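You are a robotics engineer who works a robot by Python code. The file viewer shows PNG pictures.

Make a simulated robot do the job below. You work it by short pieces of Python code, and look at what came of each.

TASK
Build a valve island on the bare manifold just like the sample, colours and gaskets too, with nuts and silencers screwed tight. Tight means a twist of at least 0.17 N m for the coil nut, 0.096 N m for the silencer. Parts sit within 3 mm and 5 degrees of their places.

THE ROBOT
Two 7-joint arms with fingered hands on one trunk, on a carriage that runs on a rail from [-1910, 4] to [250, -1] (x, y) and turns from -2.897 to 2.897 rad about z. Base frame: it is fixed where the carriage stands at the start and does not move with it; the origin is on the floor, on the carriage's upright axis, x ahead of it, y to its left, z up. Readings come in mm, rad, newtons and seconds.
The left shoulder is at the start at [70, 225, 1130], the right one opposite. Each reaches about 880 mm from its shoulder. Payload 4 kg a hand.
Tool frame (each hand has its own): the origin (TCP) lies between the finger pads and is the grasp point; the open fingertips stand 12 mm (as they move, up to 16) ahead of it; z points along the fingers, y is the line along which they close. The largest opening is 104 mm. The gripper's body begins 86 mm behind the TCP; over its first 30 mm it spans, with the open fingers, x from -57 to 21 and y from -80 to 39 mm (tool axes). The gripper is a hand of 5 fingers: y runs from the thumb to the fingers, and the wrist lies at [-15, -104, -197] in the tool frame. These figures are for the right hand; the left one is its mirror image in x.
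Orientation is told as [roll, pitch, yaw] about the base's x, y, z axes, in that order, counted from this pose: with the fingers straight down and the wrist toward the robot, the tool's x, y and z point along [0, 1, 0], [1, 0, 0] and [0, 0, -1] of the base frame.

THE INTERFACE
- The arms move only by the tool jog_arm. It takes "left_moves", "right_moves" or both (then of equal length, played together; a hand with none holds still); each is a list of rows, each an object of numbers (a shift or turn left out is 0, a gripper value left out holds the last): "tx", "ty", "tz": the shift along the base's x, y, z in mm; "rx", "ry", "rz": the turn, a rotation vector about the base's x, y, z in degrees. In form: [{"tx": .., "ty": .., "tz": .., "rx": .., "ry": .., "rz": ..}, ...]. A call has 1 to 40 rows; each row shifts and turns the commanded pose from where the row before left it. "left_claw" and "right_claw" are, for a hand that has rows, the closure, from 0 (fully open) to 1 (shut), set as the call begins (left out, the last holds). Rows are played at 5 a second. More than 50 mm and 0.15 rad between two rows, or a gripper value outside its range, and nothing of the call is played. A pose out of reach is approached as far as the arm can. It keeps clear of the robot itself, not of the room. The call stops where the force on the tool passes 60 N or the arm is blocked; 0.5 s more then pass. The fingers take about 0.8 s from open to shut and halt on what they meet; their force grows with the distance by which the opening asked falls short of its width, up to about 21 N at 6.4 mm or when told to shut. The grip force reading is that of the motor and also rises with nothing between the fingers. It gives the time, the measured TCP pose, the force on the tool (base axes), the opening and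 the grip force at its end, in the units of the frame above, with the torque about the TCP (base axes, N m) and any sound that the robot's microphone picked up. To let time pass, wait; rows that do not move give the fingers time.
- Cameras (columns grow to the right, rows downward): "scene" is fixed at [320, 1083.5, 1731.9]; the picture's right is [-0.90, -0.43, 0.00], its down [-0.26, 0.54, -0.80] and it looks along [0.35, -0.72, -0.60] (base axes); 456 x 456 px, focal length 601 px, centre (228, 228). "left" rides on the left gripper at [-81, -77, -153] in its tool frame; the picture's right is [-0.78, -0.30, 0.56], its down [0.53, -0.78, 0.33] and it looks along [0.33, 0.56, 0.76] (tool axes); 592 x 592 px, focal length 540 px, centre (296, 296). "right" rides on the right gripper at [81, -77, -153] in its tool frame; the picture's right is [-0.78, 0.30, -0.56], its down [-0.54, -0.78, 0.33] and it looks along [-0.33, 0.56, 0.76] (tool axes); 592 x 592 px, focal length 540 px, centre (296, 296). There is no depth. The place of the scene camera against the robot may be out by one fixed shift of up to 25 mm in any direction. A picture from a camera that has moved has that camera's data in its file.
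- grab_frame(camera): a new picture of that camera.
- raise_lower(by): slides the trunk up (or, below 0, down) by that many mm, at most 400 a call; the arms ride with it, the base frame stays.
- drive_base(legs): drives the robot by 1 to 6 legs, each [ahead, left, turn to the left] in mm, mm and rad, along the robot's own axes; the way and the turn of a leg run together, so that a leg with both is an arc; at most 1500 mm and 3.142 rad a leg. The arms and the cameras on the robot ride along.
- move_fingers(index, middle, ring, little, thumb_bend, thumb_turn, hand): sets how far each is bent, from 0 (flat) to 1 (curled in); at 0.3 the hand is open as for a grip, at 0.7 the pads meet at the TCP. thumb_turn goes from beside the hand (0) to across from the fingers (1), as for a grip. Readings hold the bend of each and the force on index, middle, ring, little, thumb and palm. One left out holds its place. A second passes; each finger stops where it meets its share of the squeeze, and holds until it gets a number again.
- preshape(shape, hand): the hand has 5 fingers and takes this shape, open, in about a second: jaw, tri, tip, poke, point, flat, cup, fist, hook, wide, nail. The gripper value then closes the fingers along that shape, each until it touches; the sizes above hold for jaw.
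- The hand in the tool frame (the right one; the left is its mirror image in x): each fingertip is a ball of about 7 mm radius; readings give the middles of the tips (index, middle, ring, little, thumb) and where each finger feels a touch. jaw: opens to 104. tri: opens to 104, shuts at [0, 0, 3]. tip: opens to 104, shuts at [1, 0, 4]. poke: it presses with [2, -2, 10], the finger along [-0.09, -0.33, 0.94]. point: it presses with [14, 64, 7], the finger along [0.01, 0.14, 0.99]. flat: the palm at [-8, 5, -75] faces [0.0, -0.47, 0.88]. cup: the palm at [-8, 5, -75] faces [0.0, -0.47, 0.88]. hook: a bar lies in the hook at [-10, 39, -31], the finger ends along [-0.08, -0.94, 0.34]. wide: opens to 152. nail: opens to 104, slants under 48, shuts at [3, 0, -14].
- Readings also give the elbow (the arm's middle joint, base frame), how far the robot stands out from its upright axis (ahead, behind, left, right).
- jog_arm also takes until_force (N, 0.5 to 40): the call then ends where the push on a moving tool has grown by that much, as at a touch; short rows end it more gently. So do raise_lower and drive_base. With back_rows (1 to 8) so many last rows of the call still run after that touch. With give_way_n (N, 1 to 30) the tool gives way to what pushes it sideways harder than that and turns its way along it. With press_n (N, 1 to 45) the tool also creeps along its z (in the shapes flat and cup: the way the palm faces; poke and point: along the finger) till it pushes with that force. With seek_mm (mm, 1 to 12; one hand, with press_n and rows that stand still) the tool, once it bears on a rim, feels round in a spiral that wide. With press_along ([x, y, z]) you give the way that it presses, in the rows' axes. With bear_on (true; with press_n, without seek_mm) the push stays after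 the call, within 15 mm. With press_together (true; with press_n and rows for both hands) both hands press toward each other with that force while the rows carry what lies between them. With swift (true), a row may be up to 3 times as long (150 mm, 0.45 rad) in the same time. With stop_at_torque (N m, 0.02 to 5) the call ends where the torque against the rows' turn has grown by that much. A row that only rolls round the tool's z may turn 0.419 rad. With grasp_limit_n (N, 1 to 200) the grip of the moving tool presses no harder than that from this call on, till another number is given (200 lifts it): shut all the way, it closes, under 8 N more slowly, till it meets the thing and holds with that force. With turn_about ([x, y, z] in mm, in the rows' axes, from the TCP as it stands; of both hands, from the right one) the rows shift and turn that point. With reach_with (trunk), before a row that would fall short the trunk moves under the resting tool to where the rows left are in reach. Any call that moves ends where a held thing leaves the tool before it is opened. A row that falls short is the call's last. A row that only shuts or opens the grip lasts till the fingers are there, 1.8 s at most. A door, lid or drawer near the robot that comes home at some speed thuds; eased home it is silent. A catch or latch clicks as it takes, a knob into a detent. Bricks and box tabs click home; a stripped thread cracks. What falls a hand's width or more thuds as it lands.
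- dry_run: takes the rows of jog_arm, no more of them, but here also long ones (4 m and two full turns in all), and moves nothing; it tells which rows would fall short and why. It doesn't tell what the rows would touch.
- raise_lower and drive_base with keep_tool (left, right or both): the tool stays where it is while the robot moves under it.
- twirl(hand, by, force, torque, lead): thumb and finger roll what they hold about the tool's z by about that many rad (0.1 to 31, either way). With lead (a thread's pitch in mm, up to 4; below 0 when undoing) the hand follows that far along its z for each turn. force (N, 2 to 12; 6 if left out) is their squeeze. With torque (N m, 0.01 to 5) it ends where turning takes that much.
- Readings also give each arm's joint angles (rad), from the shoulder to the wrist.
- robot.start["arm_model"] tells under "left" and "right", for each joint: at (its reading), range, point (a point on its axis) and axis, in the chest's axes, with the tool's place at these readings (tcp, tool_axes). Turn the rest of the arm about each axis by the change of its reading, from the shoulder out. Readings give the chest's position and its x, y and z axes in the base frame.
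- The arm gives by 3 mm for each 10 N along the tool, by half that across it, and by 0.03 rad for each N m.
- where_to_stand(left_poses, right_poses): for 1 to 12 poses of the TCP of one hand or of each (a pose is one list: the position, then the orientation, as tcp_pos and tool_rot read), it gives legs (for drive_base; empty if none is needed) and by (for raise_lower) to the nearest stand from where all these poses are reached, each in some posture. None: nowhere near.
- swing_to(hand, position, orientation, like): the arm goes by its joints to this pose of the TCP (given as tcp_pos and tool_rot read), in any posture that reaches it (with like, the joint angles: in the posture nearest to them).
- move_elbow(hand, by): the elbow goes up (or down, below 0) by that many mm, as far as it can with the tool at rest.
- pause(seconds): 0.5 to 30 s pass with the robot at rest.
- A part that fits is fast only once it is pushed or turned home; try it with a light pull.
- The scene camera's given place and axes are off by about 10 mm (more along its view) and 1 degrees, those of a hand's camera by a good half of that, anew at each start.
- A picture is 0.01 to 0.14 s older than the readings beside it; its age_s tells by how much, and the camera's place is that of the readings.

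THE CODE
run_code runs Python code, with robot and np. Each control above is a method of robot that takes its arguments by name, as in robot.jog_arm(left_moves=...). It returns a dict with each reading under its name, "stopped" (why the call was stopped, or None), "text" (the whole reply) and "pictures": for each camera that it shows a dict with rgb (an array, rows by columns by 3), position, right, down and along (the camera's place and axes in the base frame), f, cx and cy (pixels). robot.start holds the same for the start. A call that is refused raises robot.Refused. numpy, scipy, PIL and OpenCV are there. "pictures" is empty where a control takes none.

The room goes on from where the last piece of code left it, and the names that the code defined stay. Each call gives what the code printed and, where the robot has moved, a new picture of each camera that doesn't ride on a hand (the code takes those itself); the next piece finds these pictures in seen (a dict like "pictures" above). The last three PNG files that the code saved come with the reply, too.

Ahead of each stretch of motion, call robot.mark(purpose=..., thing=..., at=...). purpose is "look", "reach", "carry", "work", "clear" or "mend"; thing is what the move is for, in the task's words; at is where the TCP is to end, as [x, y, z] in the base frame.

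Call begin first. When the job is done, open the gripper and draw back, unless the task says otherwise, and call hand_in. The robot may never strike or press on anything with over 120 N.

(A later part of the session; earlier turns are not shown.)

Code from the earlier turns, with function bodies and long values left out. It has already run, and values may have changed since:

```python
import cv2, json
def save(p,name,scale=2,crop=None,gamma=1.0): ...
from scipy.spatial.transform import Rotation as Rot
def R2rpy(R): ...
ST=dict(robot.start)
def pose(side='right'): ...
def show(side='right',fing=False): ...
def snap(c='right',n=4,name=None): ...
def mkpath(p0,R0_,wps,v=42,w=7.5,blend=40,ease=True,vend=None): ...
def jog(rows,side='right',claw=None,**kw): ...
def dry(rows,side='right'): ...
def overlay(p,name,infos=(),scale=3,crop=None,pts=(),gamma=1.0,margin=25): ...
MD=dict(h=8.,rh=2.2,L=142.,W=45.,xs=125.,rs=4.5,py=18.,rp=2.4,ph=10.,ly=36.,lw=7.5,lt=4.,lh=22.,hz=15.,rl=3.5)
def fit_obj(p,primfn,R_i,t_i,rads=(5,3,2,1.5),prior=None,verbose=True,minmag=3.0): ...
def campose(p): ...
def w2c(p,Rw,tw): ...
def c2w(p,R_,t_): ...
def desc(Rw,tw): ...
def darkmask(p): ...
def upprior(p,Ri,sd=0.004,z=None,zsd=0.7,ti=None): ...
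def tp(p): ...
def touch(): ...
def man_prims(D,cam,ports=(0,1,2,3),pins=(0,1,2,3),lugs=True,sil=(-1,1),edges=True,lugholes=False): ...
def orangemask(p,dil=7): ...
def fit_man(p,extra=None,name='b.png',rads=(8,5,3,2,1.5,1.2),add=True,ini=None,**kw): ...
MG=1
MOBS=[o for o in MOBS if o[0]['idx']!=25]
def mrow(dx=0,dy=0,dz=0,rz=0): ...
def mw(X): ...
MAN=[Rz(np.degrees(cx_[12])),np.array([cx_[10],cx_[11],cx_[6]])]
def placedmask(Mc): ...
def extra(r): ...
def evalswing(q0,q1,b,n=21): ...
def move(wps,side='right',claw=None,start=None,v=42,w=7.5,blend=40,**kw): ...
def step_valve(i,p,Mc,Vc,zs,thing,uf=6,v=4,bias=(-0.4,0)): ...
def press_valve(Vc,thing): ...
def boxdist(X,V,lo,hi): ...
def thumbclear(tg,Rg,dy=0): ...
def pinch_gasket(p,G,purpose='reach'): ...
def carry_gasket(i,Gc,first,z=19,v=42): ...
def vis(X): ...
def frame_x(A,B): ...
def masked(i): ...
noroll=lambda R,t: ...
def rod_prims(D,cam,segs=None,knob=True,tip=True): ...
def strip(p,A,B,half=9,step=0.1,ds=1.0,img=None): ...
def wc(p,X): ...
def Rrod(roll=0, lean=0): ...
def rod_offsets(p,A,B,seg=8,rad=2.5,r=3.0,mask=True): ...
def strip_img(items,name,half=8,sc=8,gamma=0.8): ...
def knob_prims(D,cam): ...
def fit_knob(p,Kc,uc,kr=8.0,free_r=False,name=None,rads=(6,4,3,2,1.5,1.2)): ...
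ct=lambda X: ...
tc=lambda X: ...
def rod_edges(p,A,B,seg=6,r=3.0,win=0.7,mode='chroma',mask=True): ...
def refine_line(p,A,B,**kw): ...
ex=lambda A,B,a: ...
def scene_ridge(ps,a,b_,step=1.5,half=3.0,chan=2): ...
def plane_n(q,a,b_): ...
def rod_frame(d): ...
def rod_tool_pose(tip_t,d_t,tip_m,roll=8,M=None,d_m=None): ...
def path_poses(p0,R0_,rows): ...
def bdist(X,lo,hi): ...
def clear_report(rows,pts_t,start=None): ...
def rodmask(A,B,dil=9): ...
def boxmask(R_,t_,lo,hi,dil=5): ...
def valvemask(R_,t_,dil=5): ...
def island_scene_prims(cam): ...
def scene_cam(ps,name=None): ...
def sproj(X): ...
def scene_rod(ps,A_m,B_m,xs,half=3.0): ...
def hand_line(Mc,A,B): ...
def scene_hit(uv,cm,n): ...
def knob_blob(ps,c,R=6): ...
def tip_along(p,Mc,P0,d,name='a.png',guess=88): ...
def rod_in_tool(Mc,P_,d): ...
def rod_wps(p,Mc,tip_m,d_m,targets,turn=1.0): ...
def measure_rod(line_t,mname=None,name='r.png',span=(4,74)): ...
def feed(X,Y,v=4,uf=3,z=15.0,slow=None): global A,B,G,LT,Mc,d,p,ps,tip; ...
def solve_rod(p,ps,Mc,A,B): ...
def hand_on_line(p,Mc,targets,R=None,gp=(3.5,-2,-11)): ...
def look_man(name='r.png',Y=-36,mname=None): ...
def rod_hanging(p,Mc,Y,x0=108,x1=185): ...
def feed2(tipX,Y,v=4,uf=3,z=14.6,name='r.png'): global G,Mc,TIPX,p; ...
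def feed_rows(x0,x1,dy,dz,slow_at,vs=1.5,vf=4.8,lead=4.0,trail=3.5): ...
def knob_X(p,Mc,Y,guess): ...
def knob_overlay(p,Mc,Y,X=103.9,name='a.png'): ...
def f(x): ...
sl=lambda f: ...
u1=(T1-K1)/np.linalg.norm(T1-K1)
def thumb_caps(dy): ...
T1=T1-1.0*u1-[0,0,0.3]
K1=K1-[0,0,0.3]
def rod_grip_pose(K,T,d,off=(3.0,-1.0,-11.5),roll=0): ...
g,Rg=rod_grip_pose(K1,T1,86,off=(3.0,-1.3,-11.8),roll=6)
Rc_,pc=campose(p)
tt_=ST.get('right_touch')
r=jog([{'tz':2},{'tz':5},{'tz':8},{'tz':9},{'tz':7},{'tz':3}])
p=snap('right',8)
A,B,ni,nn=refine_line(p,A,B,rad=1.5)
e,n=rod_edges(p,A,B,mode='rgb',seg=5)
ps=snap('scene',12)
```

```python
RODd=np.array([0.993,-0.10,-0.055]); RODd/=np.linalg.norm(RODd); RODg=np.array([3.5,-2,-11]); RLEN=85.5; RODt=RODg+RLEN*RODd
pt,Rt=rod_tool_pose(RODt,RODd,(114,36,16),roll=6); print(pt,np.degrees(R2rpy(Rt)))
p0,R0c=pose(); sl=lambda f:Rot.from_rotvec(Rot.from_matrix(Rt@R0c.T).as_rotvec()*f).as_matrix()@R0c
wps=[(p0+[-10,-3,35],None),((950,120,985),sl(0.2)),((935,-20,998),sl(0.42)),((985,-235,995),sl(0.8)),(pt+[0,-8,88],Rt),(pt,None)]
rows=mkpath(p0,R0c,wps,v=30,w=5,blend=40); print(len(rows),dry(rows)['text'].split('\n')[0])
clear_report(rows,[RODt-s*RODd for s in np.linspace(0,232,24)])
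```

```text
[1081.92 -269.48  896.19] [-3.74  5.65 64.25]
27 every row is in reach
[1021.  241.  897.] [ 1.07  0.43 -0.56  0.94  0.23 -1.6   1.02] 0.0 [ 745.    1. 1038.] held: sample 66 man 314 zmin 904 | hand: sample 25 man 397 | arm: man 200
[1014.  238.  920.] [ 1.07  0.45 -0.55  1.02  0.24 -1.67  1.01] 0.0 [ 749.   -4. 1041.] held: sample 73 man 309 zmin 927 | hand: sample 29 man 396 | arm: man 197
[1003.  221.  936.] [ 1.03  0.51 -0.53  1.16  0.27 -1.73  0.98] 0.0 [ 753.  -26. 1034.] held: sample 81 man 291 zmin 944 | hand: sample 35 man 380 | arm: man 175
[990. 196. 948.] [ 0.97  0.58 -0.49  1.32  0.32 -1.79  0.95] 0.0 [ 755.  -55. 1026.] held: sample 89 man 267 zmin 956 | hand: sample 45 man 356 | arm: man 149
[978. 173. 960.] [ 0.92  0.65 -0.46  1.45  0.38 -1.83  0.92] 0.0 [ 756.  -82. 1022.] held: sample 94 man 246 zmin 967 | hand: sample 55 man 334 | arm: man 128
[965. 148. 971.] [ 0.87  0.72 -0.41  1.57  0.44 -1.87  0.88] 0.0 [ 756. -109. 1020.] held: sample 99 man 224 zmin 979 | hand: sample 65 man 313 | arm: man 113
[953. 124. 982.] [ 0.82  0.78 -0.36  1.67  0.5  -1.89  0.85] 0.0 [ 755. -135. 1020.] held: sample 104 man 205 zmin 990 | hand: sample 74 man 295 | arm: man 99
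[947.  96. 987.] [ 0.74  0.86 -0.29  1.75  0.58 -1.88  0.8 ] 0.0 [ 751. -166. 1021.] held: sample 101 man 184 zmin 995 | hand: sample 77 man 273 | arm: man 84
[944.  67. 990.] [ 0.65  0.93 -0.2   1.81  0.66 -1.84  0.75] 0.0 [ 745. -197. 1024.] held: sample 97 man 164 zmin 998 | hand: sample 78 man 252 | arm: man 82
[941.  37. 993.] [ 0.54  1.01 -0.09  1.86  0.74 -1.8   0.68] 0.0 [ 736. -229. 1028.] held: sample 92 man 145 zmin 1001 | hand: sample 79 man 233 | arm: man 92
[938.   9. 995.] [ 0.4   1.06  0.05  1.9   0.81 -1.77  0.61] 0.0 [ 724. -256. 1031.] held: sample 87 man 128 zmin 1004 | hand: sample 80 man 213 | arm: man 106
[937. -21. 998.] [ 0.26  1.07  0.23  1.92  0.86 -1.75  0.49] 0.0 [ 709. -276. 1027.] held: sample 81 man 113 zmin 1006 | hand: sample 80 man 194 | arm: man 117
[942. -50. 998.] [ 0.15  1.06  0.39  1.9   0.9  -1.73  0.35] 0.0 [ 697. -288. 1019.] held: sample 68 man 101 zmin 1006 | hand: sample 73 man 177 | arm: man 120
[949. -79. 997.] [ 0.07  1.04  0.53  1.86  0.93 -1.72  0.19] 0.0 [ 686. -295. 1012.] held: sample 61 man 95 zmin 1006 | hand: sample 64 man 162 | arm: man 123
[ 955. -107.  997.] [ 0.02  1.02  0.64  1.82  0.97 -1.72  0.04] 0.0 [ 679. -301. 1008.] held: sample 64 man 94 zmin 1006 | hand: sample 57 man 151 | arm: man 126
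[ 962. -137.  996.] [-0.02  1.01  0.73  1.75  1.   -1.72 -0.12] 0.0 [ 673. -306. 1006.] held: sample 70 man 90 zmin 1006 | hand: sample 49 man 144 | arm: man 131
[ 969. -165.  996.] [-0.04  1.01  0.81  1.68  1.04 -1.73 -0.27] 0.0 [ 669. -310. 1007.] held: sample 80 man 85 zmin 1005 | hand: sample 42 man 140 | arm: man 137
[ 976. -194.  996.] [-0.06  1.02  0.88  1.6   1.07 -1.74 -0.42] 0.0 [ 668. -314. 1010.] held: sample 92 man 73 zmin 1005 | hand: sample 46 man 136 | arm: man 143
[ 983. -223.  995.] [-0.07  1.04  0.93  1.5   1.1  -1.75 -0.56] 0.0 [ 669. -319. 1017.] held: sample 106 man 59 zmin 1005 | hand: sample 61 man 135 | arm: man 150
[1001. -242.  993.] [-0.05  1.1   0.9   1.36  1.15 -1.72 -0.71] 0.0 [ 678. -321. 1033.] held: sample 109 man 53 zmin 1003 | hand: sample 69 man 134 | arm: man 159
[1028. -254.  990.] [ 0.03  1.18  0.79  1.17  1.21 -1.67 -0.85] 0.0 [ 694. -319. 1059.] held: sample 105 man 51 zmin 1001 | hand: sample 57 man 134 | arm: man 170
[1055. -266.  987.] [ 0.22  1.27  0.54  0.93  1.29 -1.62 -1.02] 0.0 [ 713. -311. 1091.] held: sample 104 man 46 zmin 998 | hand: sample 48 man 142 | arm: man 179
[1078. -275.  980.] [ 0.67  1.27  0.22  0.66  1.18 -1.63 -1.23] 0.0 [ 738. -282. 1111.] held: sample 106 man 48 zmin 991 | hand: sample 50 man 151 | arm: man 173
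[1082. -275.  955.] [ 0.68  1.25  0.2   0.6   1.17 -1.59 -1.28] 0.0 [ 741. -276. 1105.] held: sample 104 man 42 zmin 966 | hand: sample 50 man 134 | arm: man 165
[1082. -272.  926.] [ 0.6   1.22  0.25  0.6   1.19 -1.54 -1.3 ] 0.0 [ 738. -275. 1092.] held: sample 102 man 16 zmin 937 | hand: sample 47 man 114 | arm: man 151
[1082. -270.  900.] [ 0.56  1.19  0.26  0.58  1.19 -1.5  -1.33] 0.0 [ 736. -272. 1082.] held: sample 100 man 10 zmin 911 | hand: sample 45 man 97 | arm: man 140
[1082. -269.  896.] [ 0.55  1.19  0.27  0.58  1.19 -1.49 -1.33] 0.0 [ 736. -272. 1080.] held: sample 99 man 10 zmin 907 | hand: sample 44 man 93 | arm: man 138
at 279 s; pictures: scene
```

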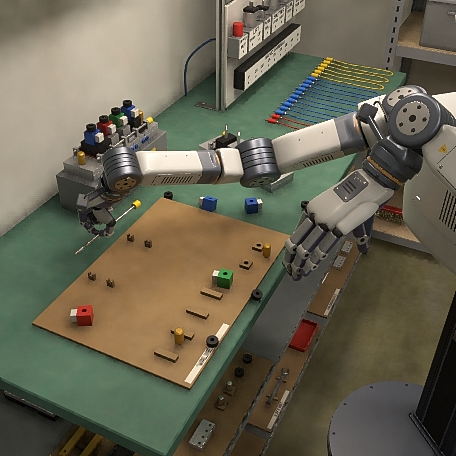

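```python
robot.mark(purpose='carry',thing='tie rod',at=[float(v) for v in pt])
r=move(wps,v=30,w=5,blend=40); touch()
def yellowmask(p):
    a=p['rgb']; return cv2.dilate(((a[...,0]-a[...,2])>0.45*(a[...,0]+10)).astype(np.uint8),np.ones((9,9)))>0
def measure_rod(line_t,mname=None,name='r.png',span=(4,72)):
    p=snap('right',6); p['mask']=darkmask(p); ps=snap('scene',12); tip,d=line_t
    Mi=w2c(p,*MAN); m0=p['mask']; p['mask']=m0|placedmask(Mi)|np.any([boxmask(*Mi,(x-4,y-7,0),(x+4,y+7,21.5),7) for x in(-100,-50,0,50,100) for y in(-36,36)],0)
    A,B,ni,nn=refine_line(p,tc(tip-span[0]*d),tc(tip-span[1]*d),rad=5,seg=5); A,B,ni,nn=refine_line(p,A,B,rad=1.2,seg=5); p['mask']=m0; print(' line',ni,'/',nn)
    Mc=fit_man(p,orangemask(p)|yellowmask(p)|placedmask(Mi)|rodmask(A+(A-B)*0.06,B)|boxmask(*Mi,(-110,-40,11),(125,-32,19),7),name=mname)
    if name: save(p,name,2)
    return (p,ps,Mc,A,B)+solve_rod(p,ps,Mc,A,B)
p,ps,Mc,A,B,G,d=measure_rod((RODt,RODd),mname='b.png',name=None); tip=G+RLEN*d; print('tip',tip,'dir',np.degrees(d[1:]),rod_in_tool(Mc,tip,d)); tip_along(p,Mc,G,d)
overlay(ps,'c.png',pts=[sproj(G+s*d) for s in (85,60,30,0,-60,-100,-136)],crop=(150,95,230,155),scale=14)
```

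```text
t=285.4 stop=None pos=[1082.2, -271.4, 894.8] rpy=[-3.78, 5.5, 63.88] F=[-0.2, 0.2, 0.4] T=[-0.02, 0.02, 0.02] w=1.3 gf=15.0
   q [0.503, 1.274, 0.003, 0.581, 1.499, -1.398, -1.307] elbow [730.8, -288.9, 1097.2] miss [ 0.28 -1.92 -1.39]
  touch [[3.6, 1.0, -9.1], None, None, None, [3.1, -3.9, -11.4]]
 line 12 / 13
  view 112 n 31 / 503 med 0.061 inl 0.97
 manifold pos=[878.17, -233.06, 889.12] yaw=-20.06 up=[-0.0, -0.0] [0.07 0.18 0.44] [0.23 0.22 0.07]
 scene res [0.7, 0.3, -0.0, -0.3, -0.3, -0.2, -0.0, 0.1, 0.1, -0.1, -0.3, -0.5, -0.3, -0.1, -0.0, -0.1, -0.1, -0.1, 0.4, 0.4, 0.4]
 grip by touch [200.1  33.4  16.8] by scene [200.1  33.6  15.6] knob [338.1  26.   12.9]
tip [114.74  37.92  18.15] dir [3.03 1.44] (array([ 88.62,  -6.58, -17.45]), array([ 0.99, -0.05, -0.08]))
at 285 s; pictures: scene, b.png, a.png, c.png
```

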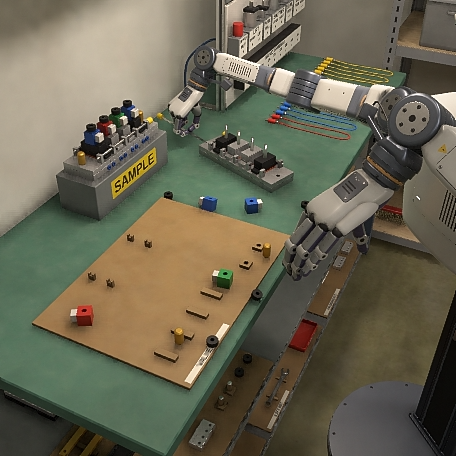

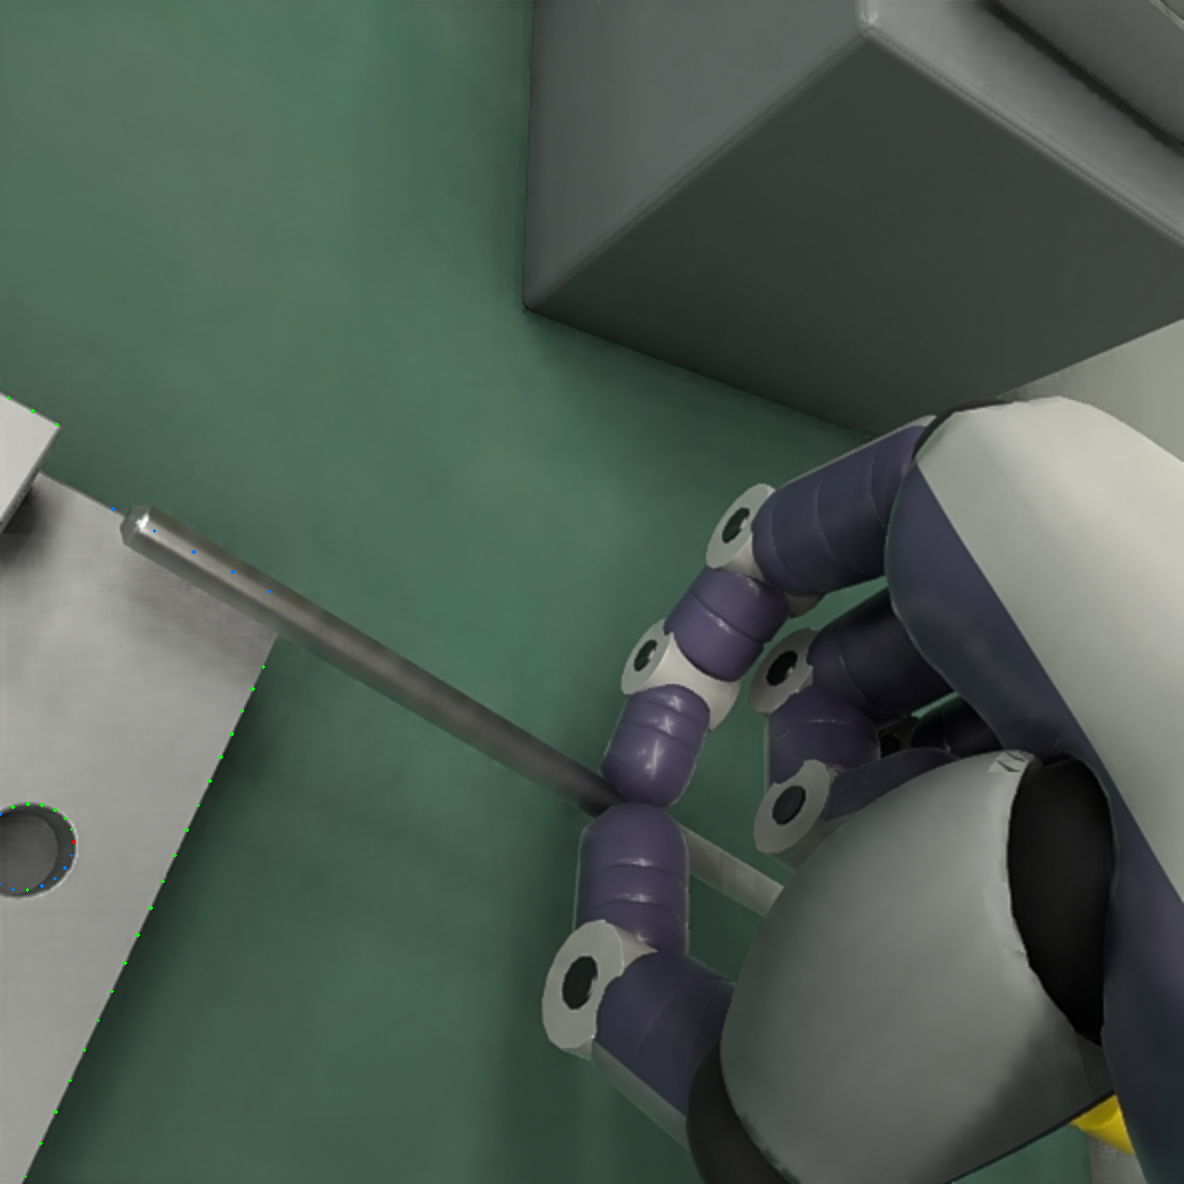

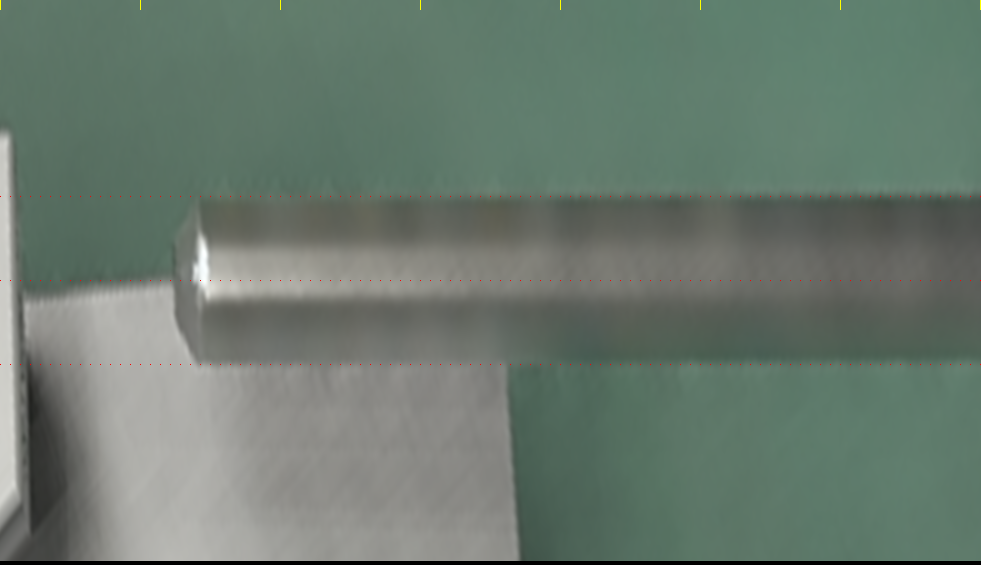

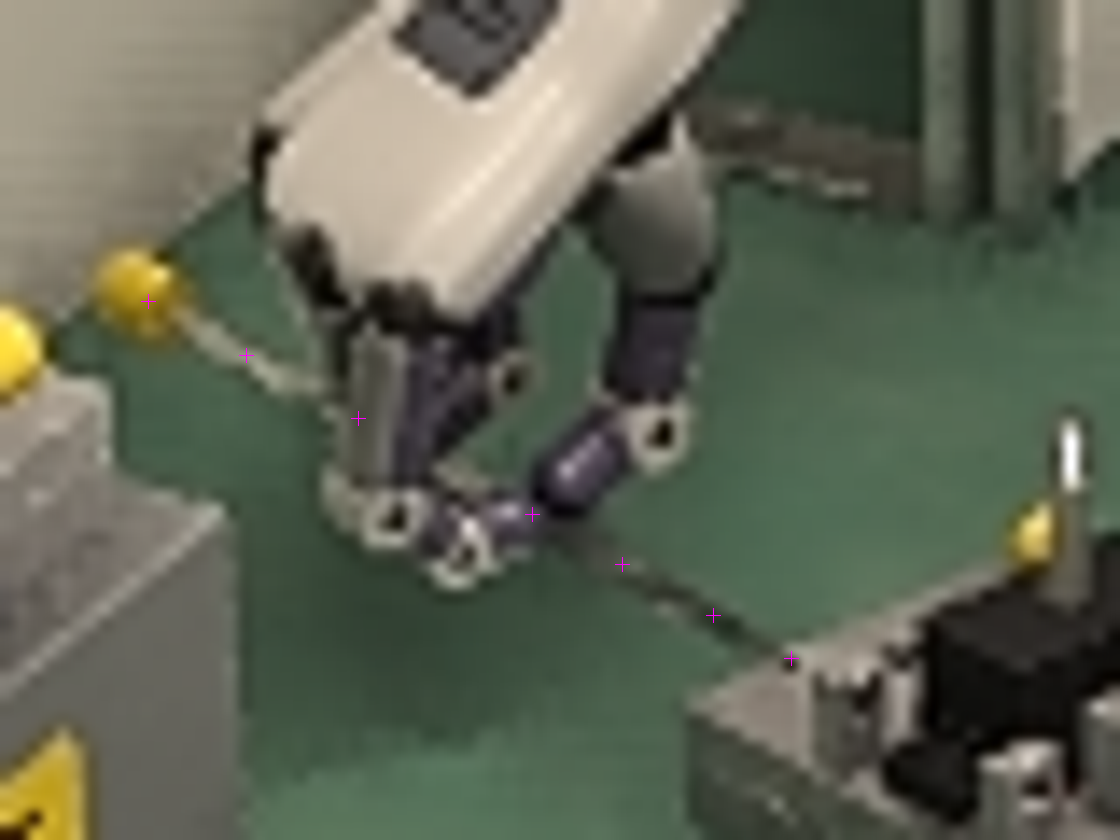

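```python
def fit_man(p,extra=None,name='b.png',rads=(8,5,3,2,1.5,1.2),add=True,ini=None,zsd=None,**kw):
    q=dict(p); q['mask']=p['mask'] if extra is None else p['mask']|extra
    Ri,ti=w2c(p,*MAN) if ini is None else ini
    zsd=ZSD if zsd is None else zsd
    R_,t_,sd,inf=fit_obj(q,lambda c:man_prims(MD,c,**kw),Ri,ti,rads=rads,prior=upprior(p,Ri,0.004,z=891.1,zsd=zsd,ti=ti))
    print(' manifold',desc(*c2w(p,R_,t_)),sd[:3],np.degrees(sd[3:]))
    if name: overlay(p,name,inf,crop=(0,0,592,592),scale=2)
    if add: MOBS.append((p,R_,t_,MG))
    return R_,t_
ZSD=0.25
Mi=w2c(p,*MAN); Mc=fit_man(p,orangemask(p)|yellowmask(p)|placedmask(Mi)|rodmask(A+(A-B)*0.04,B,dil=3),name=None)
G,d=solve_rod(p,ps,Mc,A,B); tip=G+RLEN*d; LT=rod_in_tool(Mc,tip,d); print(tip,np.degrees(d[1:]),LT)
st,wps=rod_wps(p,Mc,tip,d,[((107,36,15),(-1,0,0))])
move(wps,start=st,v=3,w=1.2,blend=3,until_force=3)
p,ps,Mc,A,B,G,d=measure_rod(LT,mname='b.png',name=None); tip=G+RLEN*d; print('tip',tip,'dir',np.degrees(d[1:]),rod_in_tool(Mc,tip,d)); tip_along(p,Mc,G,d)
```

```text
view 112 n 28 / 503 med 0.053 inl 0.86
 manifold pos=[877.69, -233.2, 891.05] yaw=-20.05 up=[0.06, -0.05] [0.11 0.18 0.24] [0.23 0.18 0.08]
 scene res [0.7, 0.3, -0.0, -0.3, -0.3, -0.2, -0.0, 0.1, 0.1, -0.0, -0.3, -0.4, -0.3, -0.1, -0.0, -0.1, -0.1, -0.1, 0.4, 0.4, 0.4]
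 grip by touch [200.5  33.6  15.1] by scene [200.5  33.3  15.3] knob [338.4  25.7  12.7]
[115.12  37.98  16.97] [3.1  1.18] (array([ 88.56,  -6.87, -18.04]), array([ 1.  , -0.05, -0.08]))
t=286.8 stop=None pos=[1075.5, -265.0, 895.9] rpy=[-4.93, 5.33, 67.04] F=[-0.4, -0.6, -0.5] T=[0.04, 0.05, -0.02] w=1.3 gf=14.9
   q [0.365, 1.286, 0.079, 0.668, 1.559, -1.389, -1.314] elbow [721.6, -300.8, 1093.2] miss [0.07 0.96 0.97]
 line 13 / 13
  view 114 n 40 / 503 med 0.108 inl 0.88
 manifold pos=[878.51, -234.68, 890.9] yaw=-19.94 up=[0.08, -0.1] [0.04 0.13 0.21] [0.19 0.09 0.07]
 scene res [-0.1, 0.2, 0.2, 0.1, -0.1, -0.3, -0.5, -0.5, 0.0, 0.2, 0.4, 0.5, 0.6, 0.5, 0.6, 0.6, 0.7, -1.1, -1.1, -1.1]
 grip by touch [191.9  38.   16.3] by scene [191.9  37.9  16.1] knob [334.   39.2  13.6]
tip [106.44  37.29  17.14] dir [-0.39  0.63] (array([ 88.48,  -7.33, -18.73]), array([ 0.99, -0.06, -0.09]))
at 287 s; pictures: scene, b.png, a.png
```

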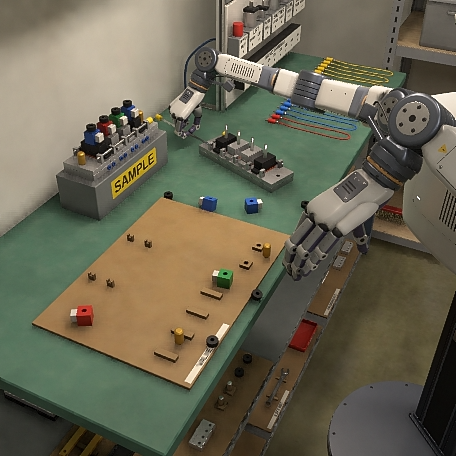

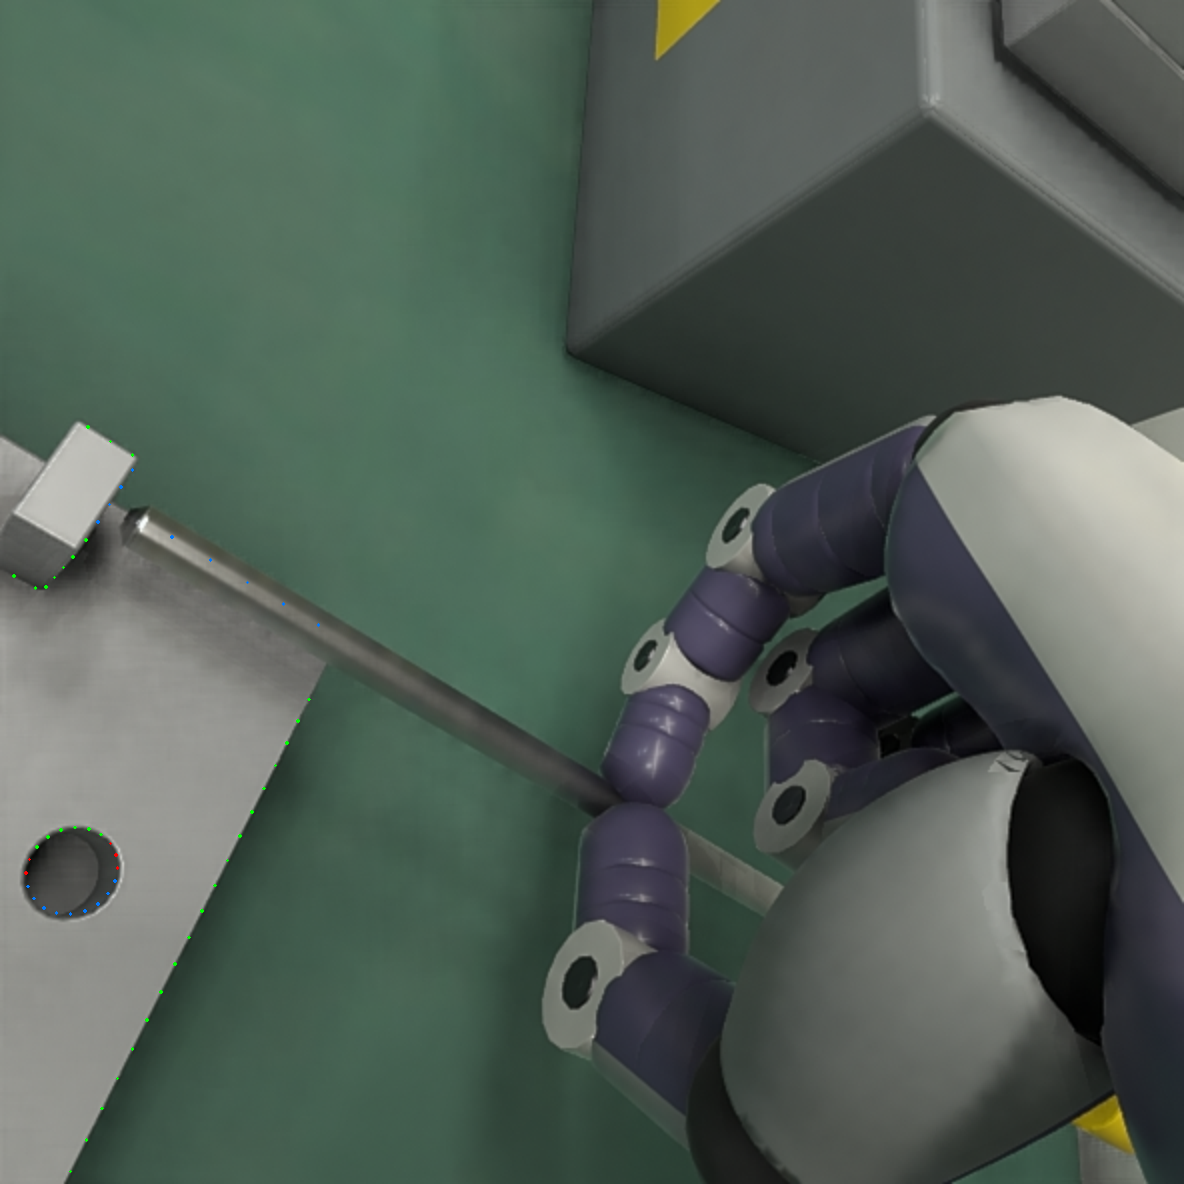

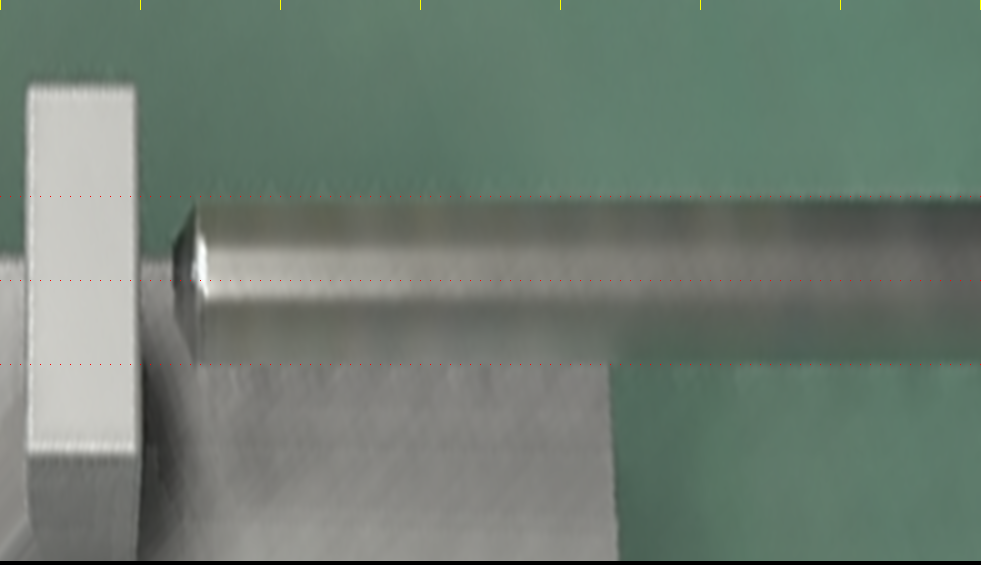

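```python
LT=rod_in_tool(Mc,tip,d)
st,wps=rod_wps(p,Mc,tip,d,[((105.8,36,15.2),(-1,0,0)),((94,36,15.2),(-1,0,0))],turn=0.6)
robot.mark(purpose='work',thing='tie rod',at=[float(v) for v in mw((122,36,4))])
r=move(wps,start=st,v=1.3,w=1.0,blend=0.8,until_force=3)
p,ps,Mc,A,B,G,d=measure_rod(LT); tip=G+RLEN*d; print('tip',tip,'dir',np.degrees(d[1:]),rod_in_tool(Mc,tip,d)); touch()
```

```text
t=288.6 stop=stopped in row 7 (right hand): the force on the tool changed by as much as was asked; the commanded pose now lies on the row's line, as far along as the tool got pos=[1073.0, -266.1, 892.5] rpy=[-5.39, 5.21, 66.86] F=[-0.4, 0.1, -0.7] T=[-0.02, 0.03, 0.01] w=1.3 gf=15.2
   q [0.257, 1.293, 0.143, 0.717, 1.588, -1.365, -1.299] elbow [718.1, -307.1, 1089.8] miss [ 8.82 -3.46 -2.25]
  >> ["stopped in row 7 (right hand): the force on the tool changed by as much as was asked; the commanded pose now lies on the row's line, as far along as the tool got"]
 line 10 / 13
  view 116 n 43 / 503 med 0.106 inl 0.88
 manifold pos=[878.03, -234.38, 890.78] yaw=-19.94 up=[0.28, -0.21] [0.04 0.15 0.21] [0.19 0.09 0.07]
 scene res [0.6, 0.3, -0.1, -0.4, -0.3, -0.0, -0.1, -0.3, -0.1, -0.1, -0.1, 0.0, 0.2, 0.4, 0.4, 0.4, 0.3, -0.4, -0.4, -0.4]
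 grip by touch [189.2  36.1  14.4] by scene [189.2  36.   14.3] knob [330.2  36.8  14.9]
tip [103.7   35.56  13.74] dir [-0.28 -0.38] (array([ 88.52,  -7.16, -18.42]), array([ 0.99, -0.06, -0.09]))
  touch [[3.1, 1.5, -10.0], None, None, None, [1.4, -4.1, -9.8]]
at 289 s; pictures: scene, r.png
```

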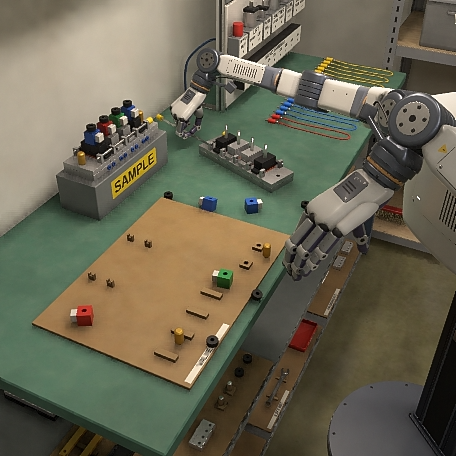

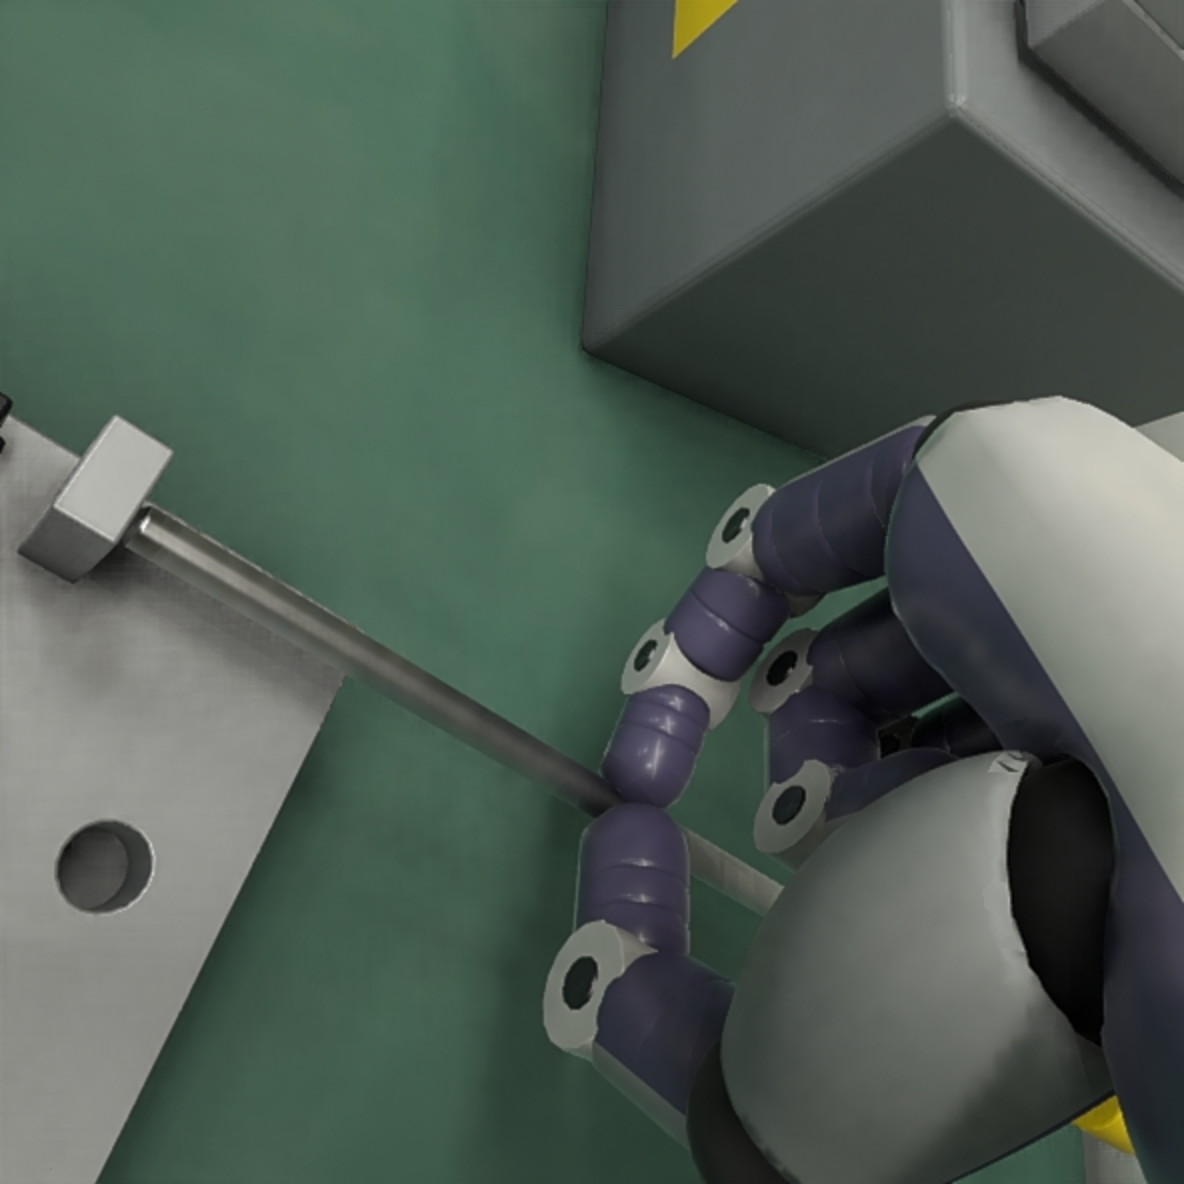

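```python
LT=rod_in_tool(Mc,tip,d)
r=jog([mrow(0.5,0.25,0.9),mrow(0,0.2,0.7),mrow(-0.5)]+[mrow(-1.2)]*8,until_force=3); show(); extra(r)
p,ps,Mc,A,B,G,d=measure_rod(LT); tip=G+RLEN*d; print('tip',tip,'dir',np.degrees(d[1:]),rod_in_tool(Mc,tip,d)); touch()
```

```text
t=290.1 stop=stopped in row 5 (right hand): the force on the tool changed by as much as was asked; the commanded pose now lies on the row's line, as far along as the tool got pos=[1070.9, -263.8, 893.9] rpy=[-5.5, 5.21, 66.86] F=[0.5, -0.2, -0.2] T=[0.0, 0.04, 0.02] w=1.3 gf=14.9
  >> ["stopped in row 5 (right hand): the force on the tool changed by as much as was asked; the commanded pose now lies on the row's line, as far along as the tool got"]
 line 13 / 13
  view 118 n 41 / 503 med 0.148 inl 0.76
 manifold pos=[876.99, -234.1, 891.1] yaw=-20.09 up=[0.28, -0.04] [0.04 0.16 0.21] [0.2  0.09 0.08]
 scene res [0.5, 0.2, -0.0, -0.2, -0.1, -0.2, -0.6, -0.0, -0.0, 0.1, 0.3, 0.3, 0.2, 0.2, 0.3, 0.4, -0.5, -0.5, -0.5]
 grip by touch [188.7  38.1  14.6] by scene [188.7  37.7  15.4] knob [328.7  39.2  15.6]
tip [103.21  37.04  14.55] dir [-0.51 -0.39] (array([ 88.45,  -7.51, -18.99]), array([ 0.99, -0.06, -0.09]))
  touch [[3.3, 1.4, -9.5], None, None, None, [2.0, -3.5, -10.0]]
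at 290 s; pictures: scene, r.png
```

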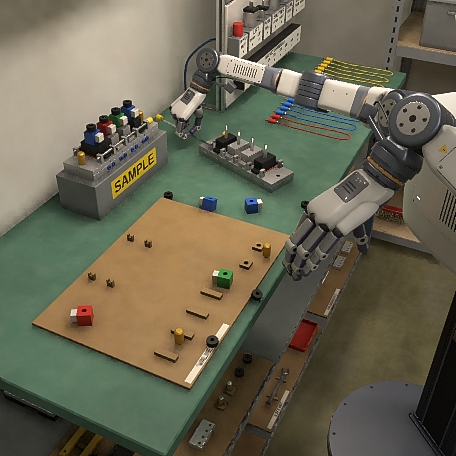

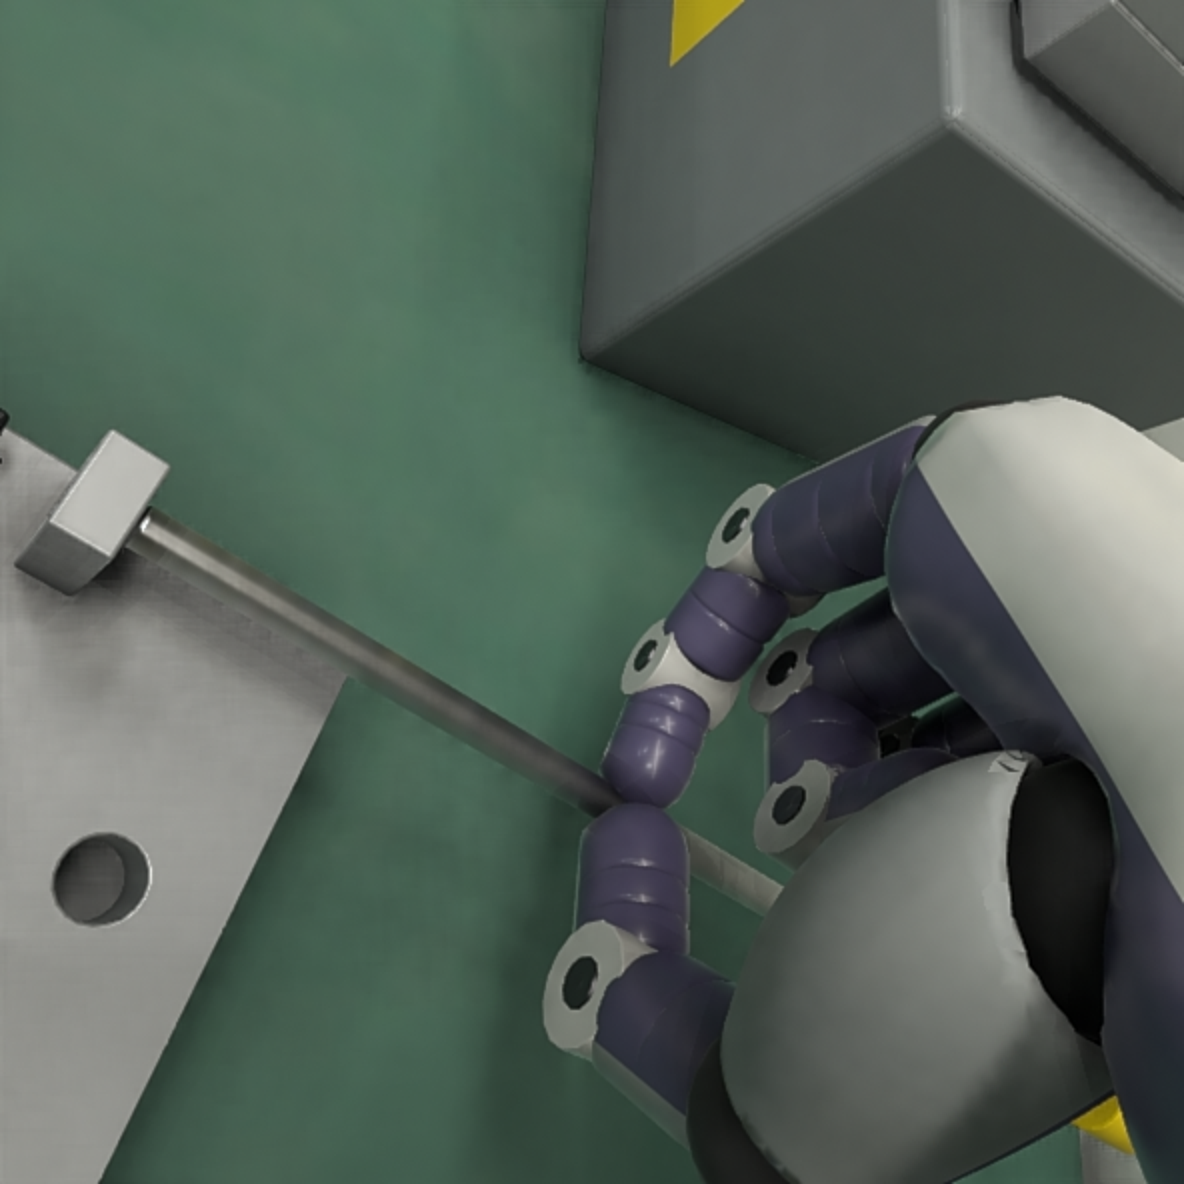

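```python
LT=rod_in_tool(Mc,tip,d)
r=jog([mrow(0.3,-0.6,0.5),mrow(0,-0.5,0.4),mrow(-0.4)]+[mrow(-1.2)]*8,until_force=3.5); show(); extra(r)
p,ps,Mc,A,B,G,d=measure_rod(LT); tip=G+RLEN*d; print('tip',tip,'dir',np.degrees(d[1:]),rod_in_tool(Mc,tip,d)); touch()
```

```text
t=292.6 stop=None pos=[1064.2, -263.3, 896.0] rpy=[-5.5, 5.21, 66.86] F=[-0.1, -0.9, -0.6] T=[0.03, 0.05, -0.03] w=1.3 gf=14.9
  >> []
 line 11 / 11
  view 120 n 42 / 503 med 0.143 inl 0.79
 manifold pos=[877.74, -234.24, 891.18] yaw=-20.07 up=[0.07, 0.02] [0.04 0.17 0.21] [0.2  0.09 0.08]
 grip by touch [180.6  36.7  15.7] knob [320.2  36.7  19. ] 24.2
tip [95.13 36.22 14.72] dir [-0.17 -0.97] (array([ 88.58,  -6.96, -17.81]), array([ 1.  , -0.05, -0.07]))
  touch [[2.8, 1.5, -10.3], None, None, None, [2.9, -4.2, -10.0]]
at 293 s; pictures: scene, r.png
```

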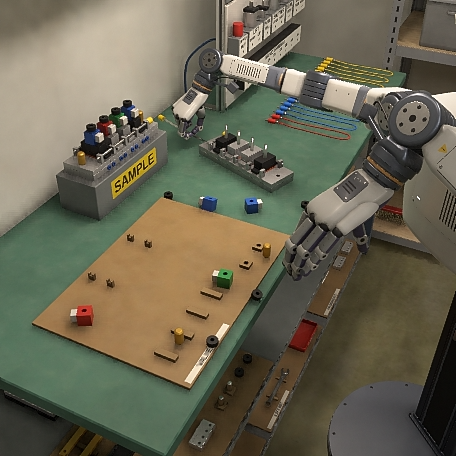

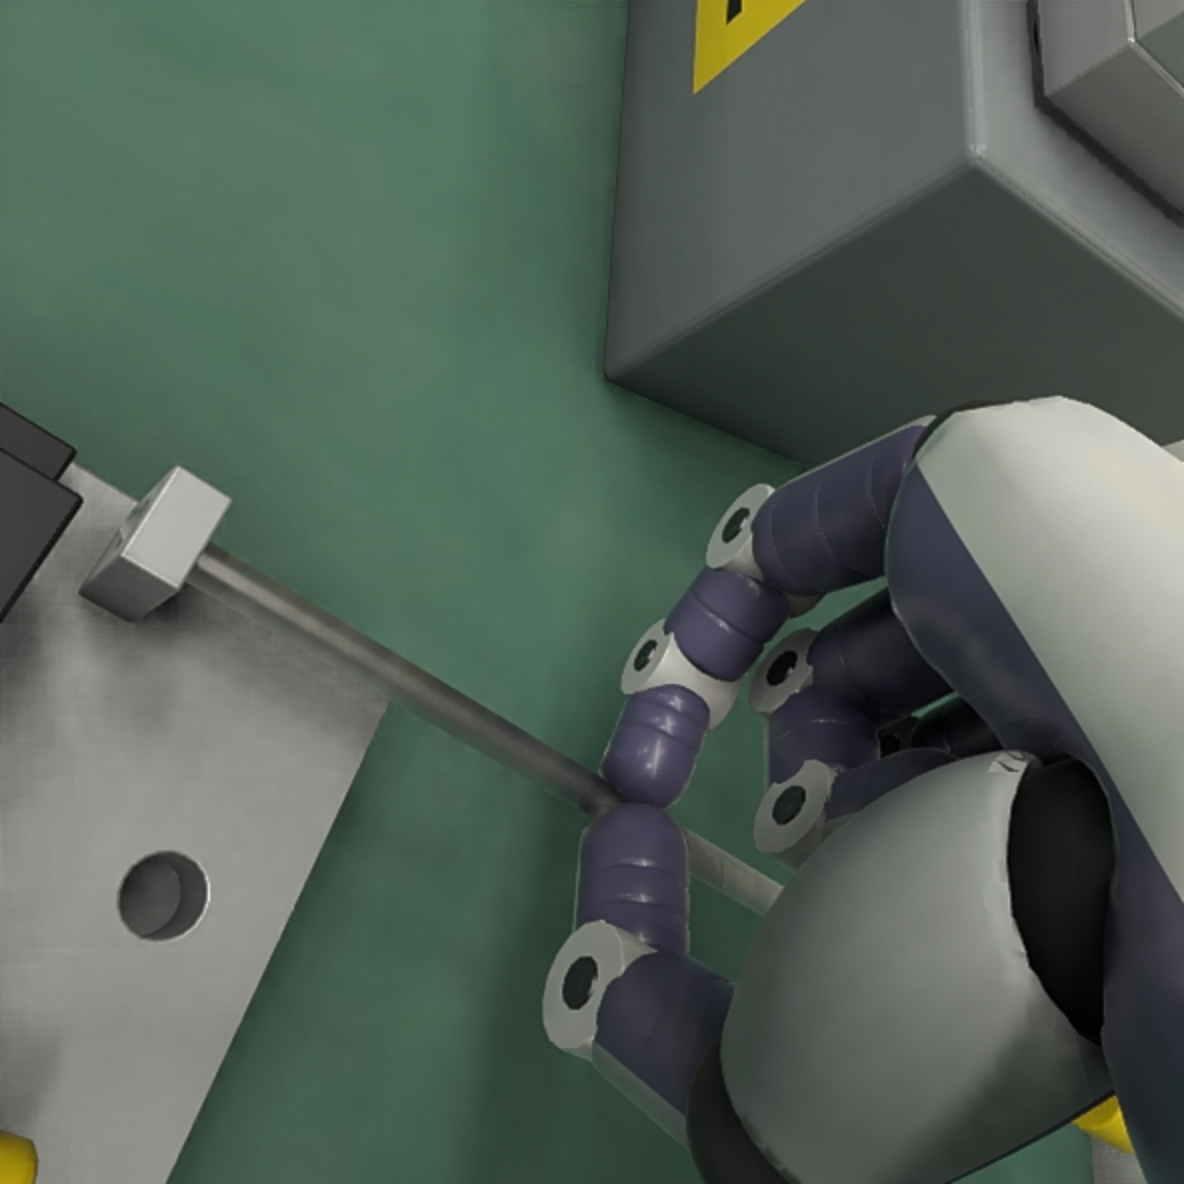

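```python
def feed(X,Y,v=4,uf=3.5,z=15.0,turn=0.7):
    global p,ps,Mc,A,B,G,d,tip,LT
    LT=rod_in_tool(Mc,tip,d); x0=tip[0]
    st,wps=rod_wps(p,Mc,tip,d,[((x0+(X-x0)*0.15,Y,z),(-1,0,0)),((X,Y,z),(-1,0,0))],turn=turn)
    r=move(wps,start=st,v=v,w=1.0,blend=v*0.8,until_force=uf)
    p,ps,Mc,A,B,G,d=measure_rod(LT,span=(4,RLEN-12)); tip=G+RLEN*d; print('tip',tip,'dir',np.degrees(d[1:])); touch()
feed(57,36); tip_along(p,Mc,G,d)
```

```text
t=295.2 stop=None pos=[1025.5, -251.0, 893.6] rpy=[-4.76, 5.16, 66.58] F=[-0.5, -0.6, 0.3] T=[0.03, 0.02, 0.04] w=1.1 gf=15.0
   q [-0.279, 1.204, 0.674, 1.087, 1.532, -1.381, -1.1] elbow [673.1, -347.4, 1064.1] miss [-3.02 -1.18 -1.57]
 line 3 / 4
  view 122 n 51 / 503 med 0.148 inl 0.73
 manifold pos=[877.45, -234.58, 890.95] yaw=-19.85 up=[0.06, -0.12] [0.04 0.13 0.2 ] [0.14 0.08 0.06]
 grip by touch [140.8  33.9  14.4] knob [264.1  33.6  28. ] 19.5
tip [55.3  34.35 14.61] dir [-1.1  -0.24]
  touch [[1.1, 0.8, -10.1], None, None, None, [2.8, -3.6, -10.8]]
at 295 s; pictures: scene, r.png, a.png
```

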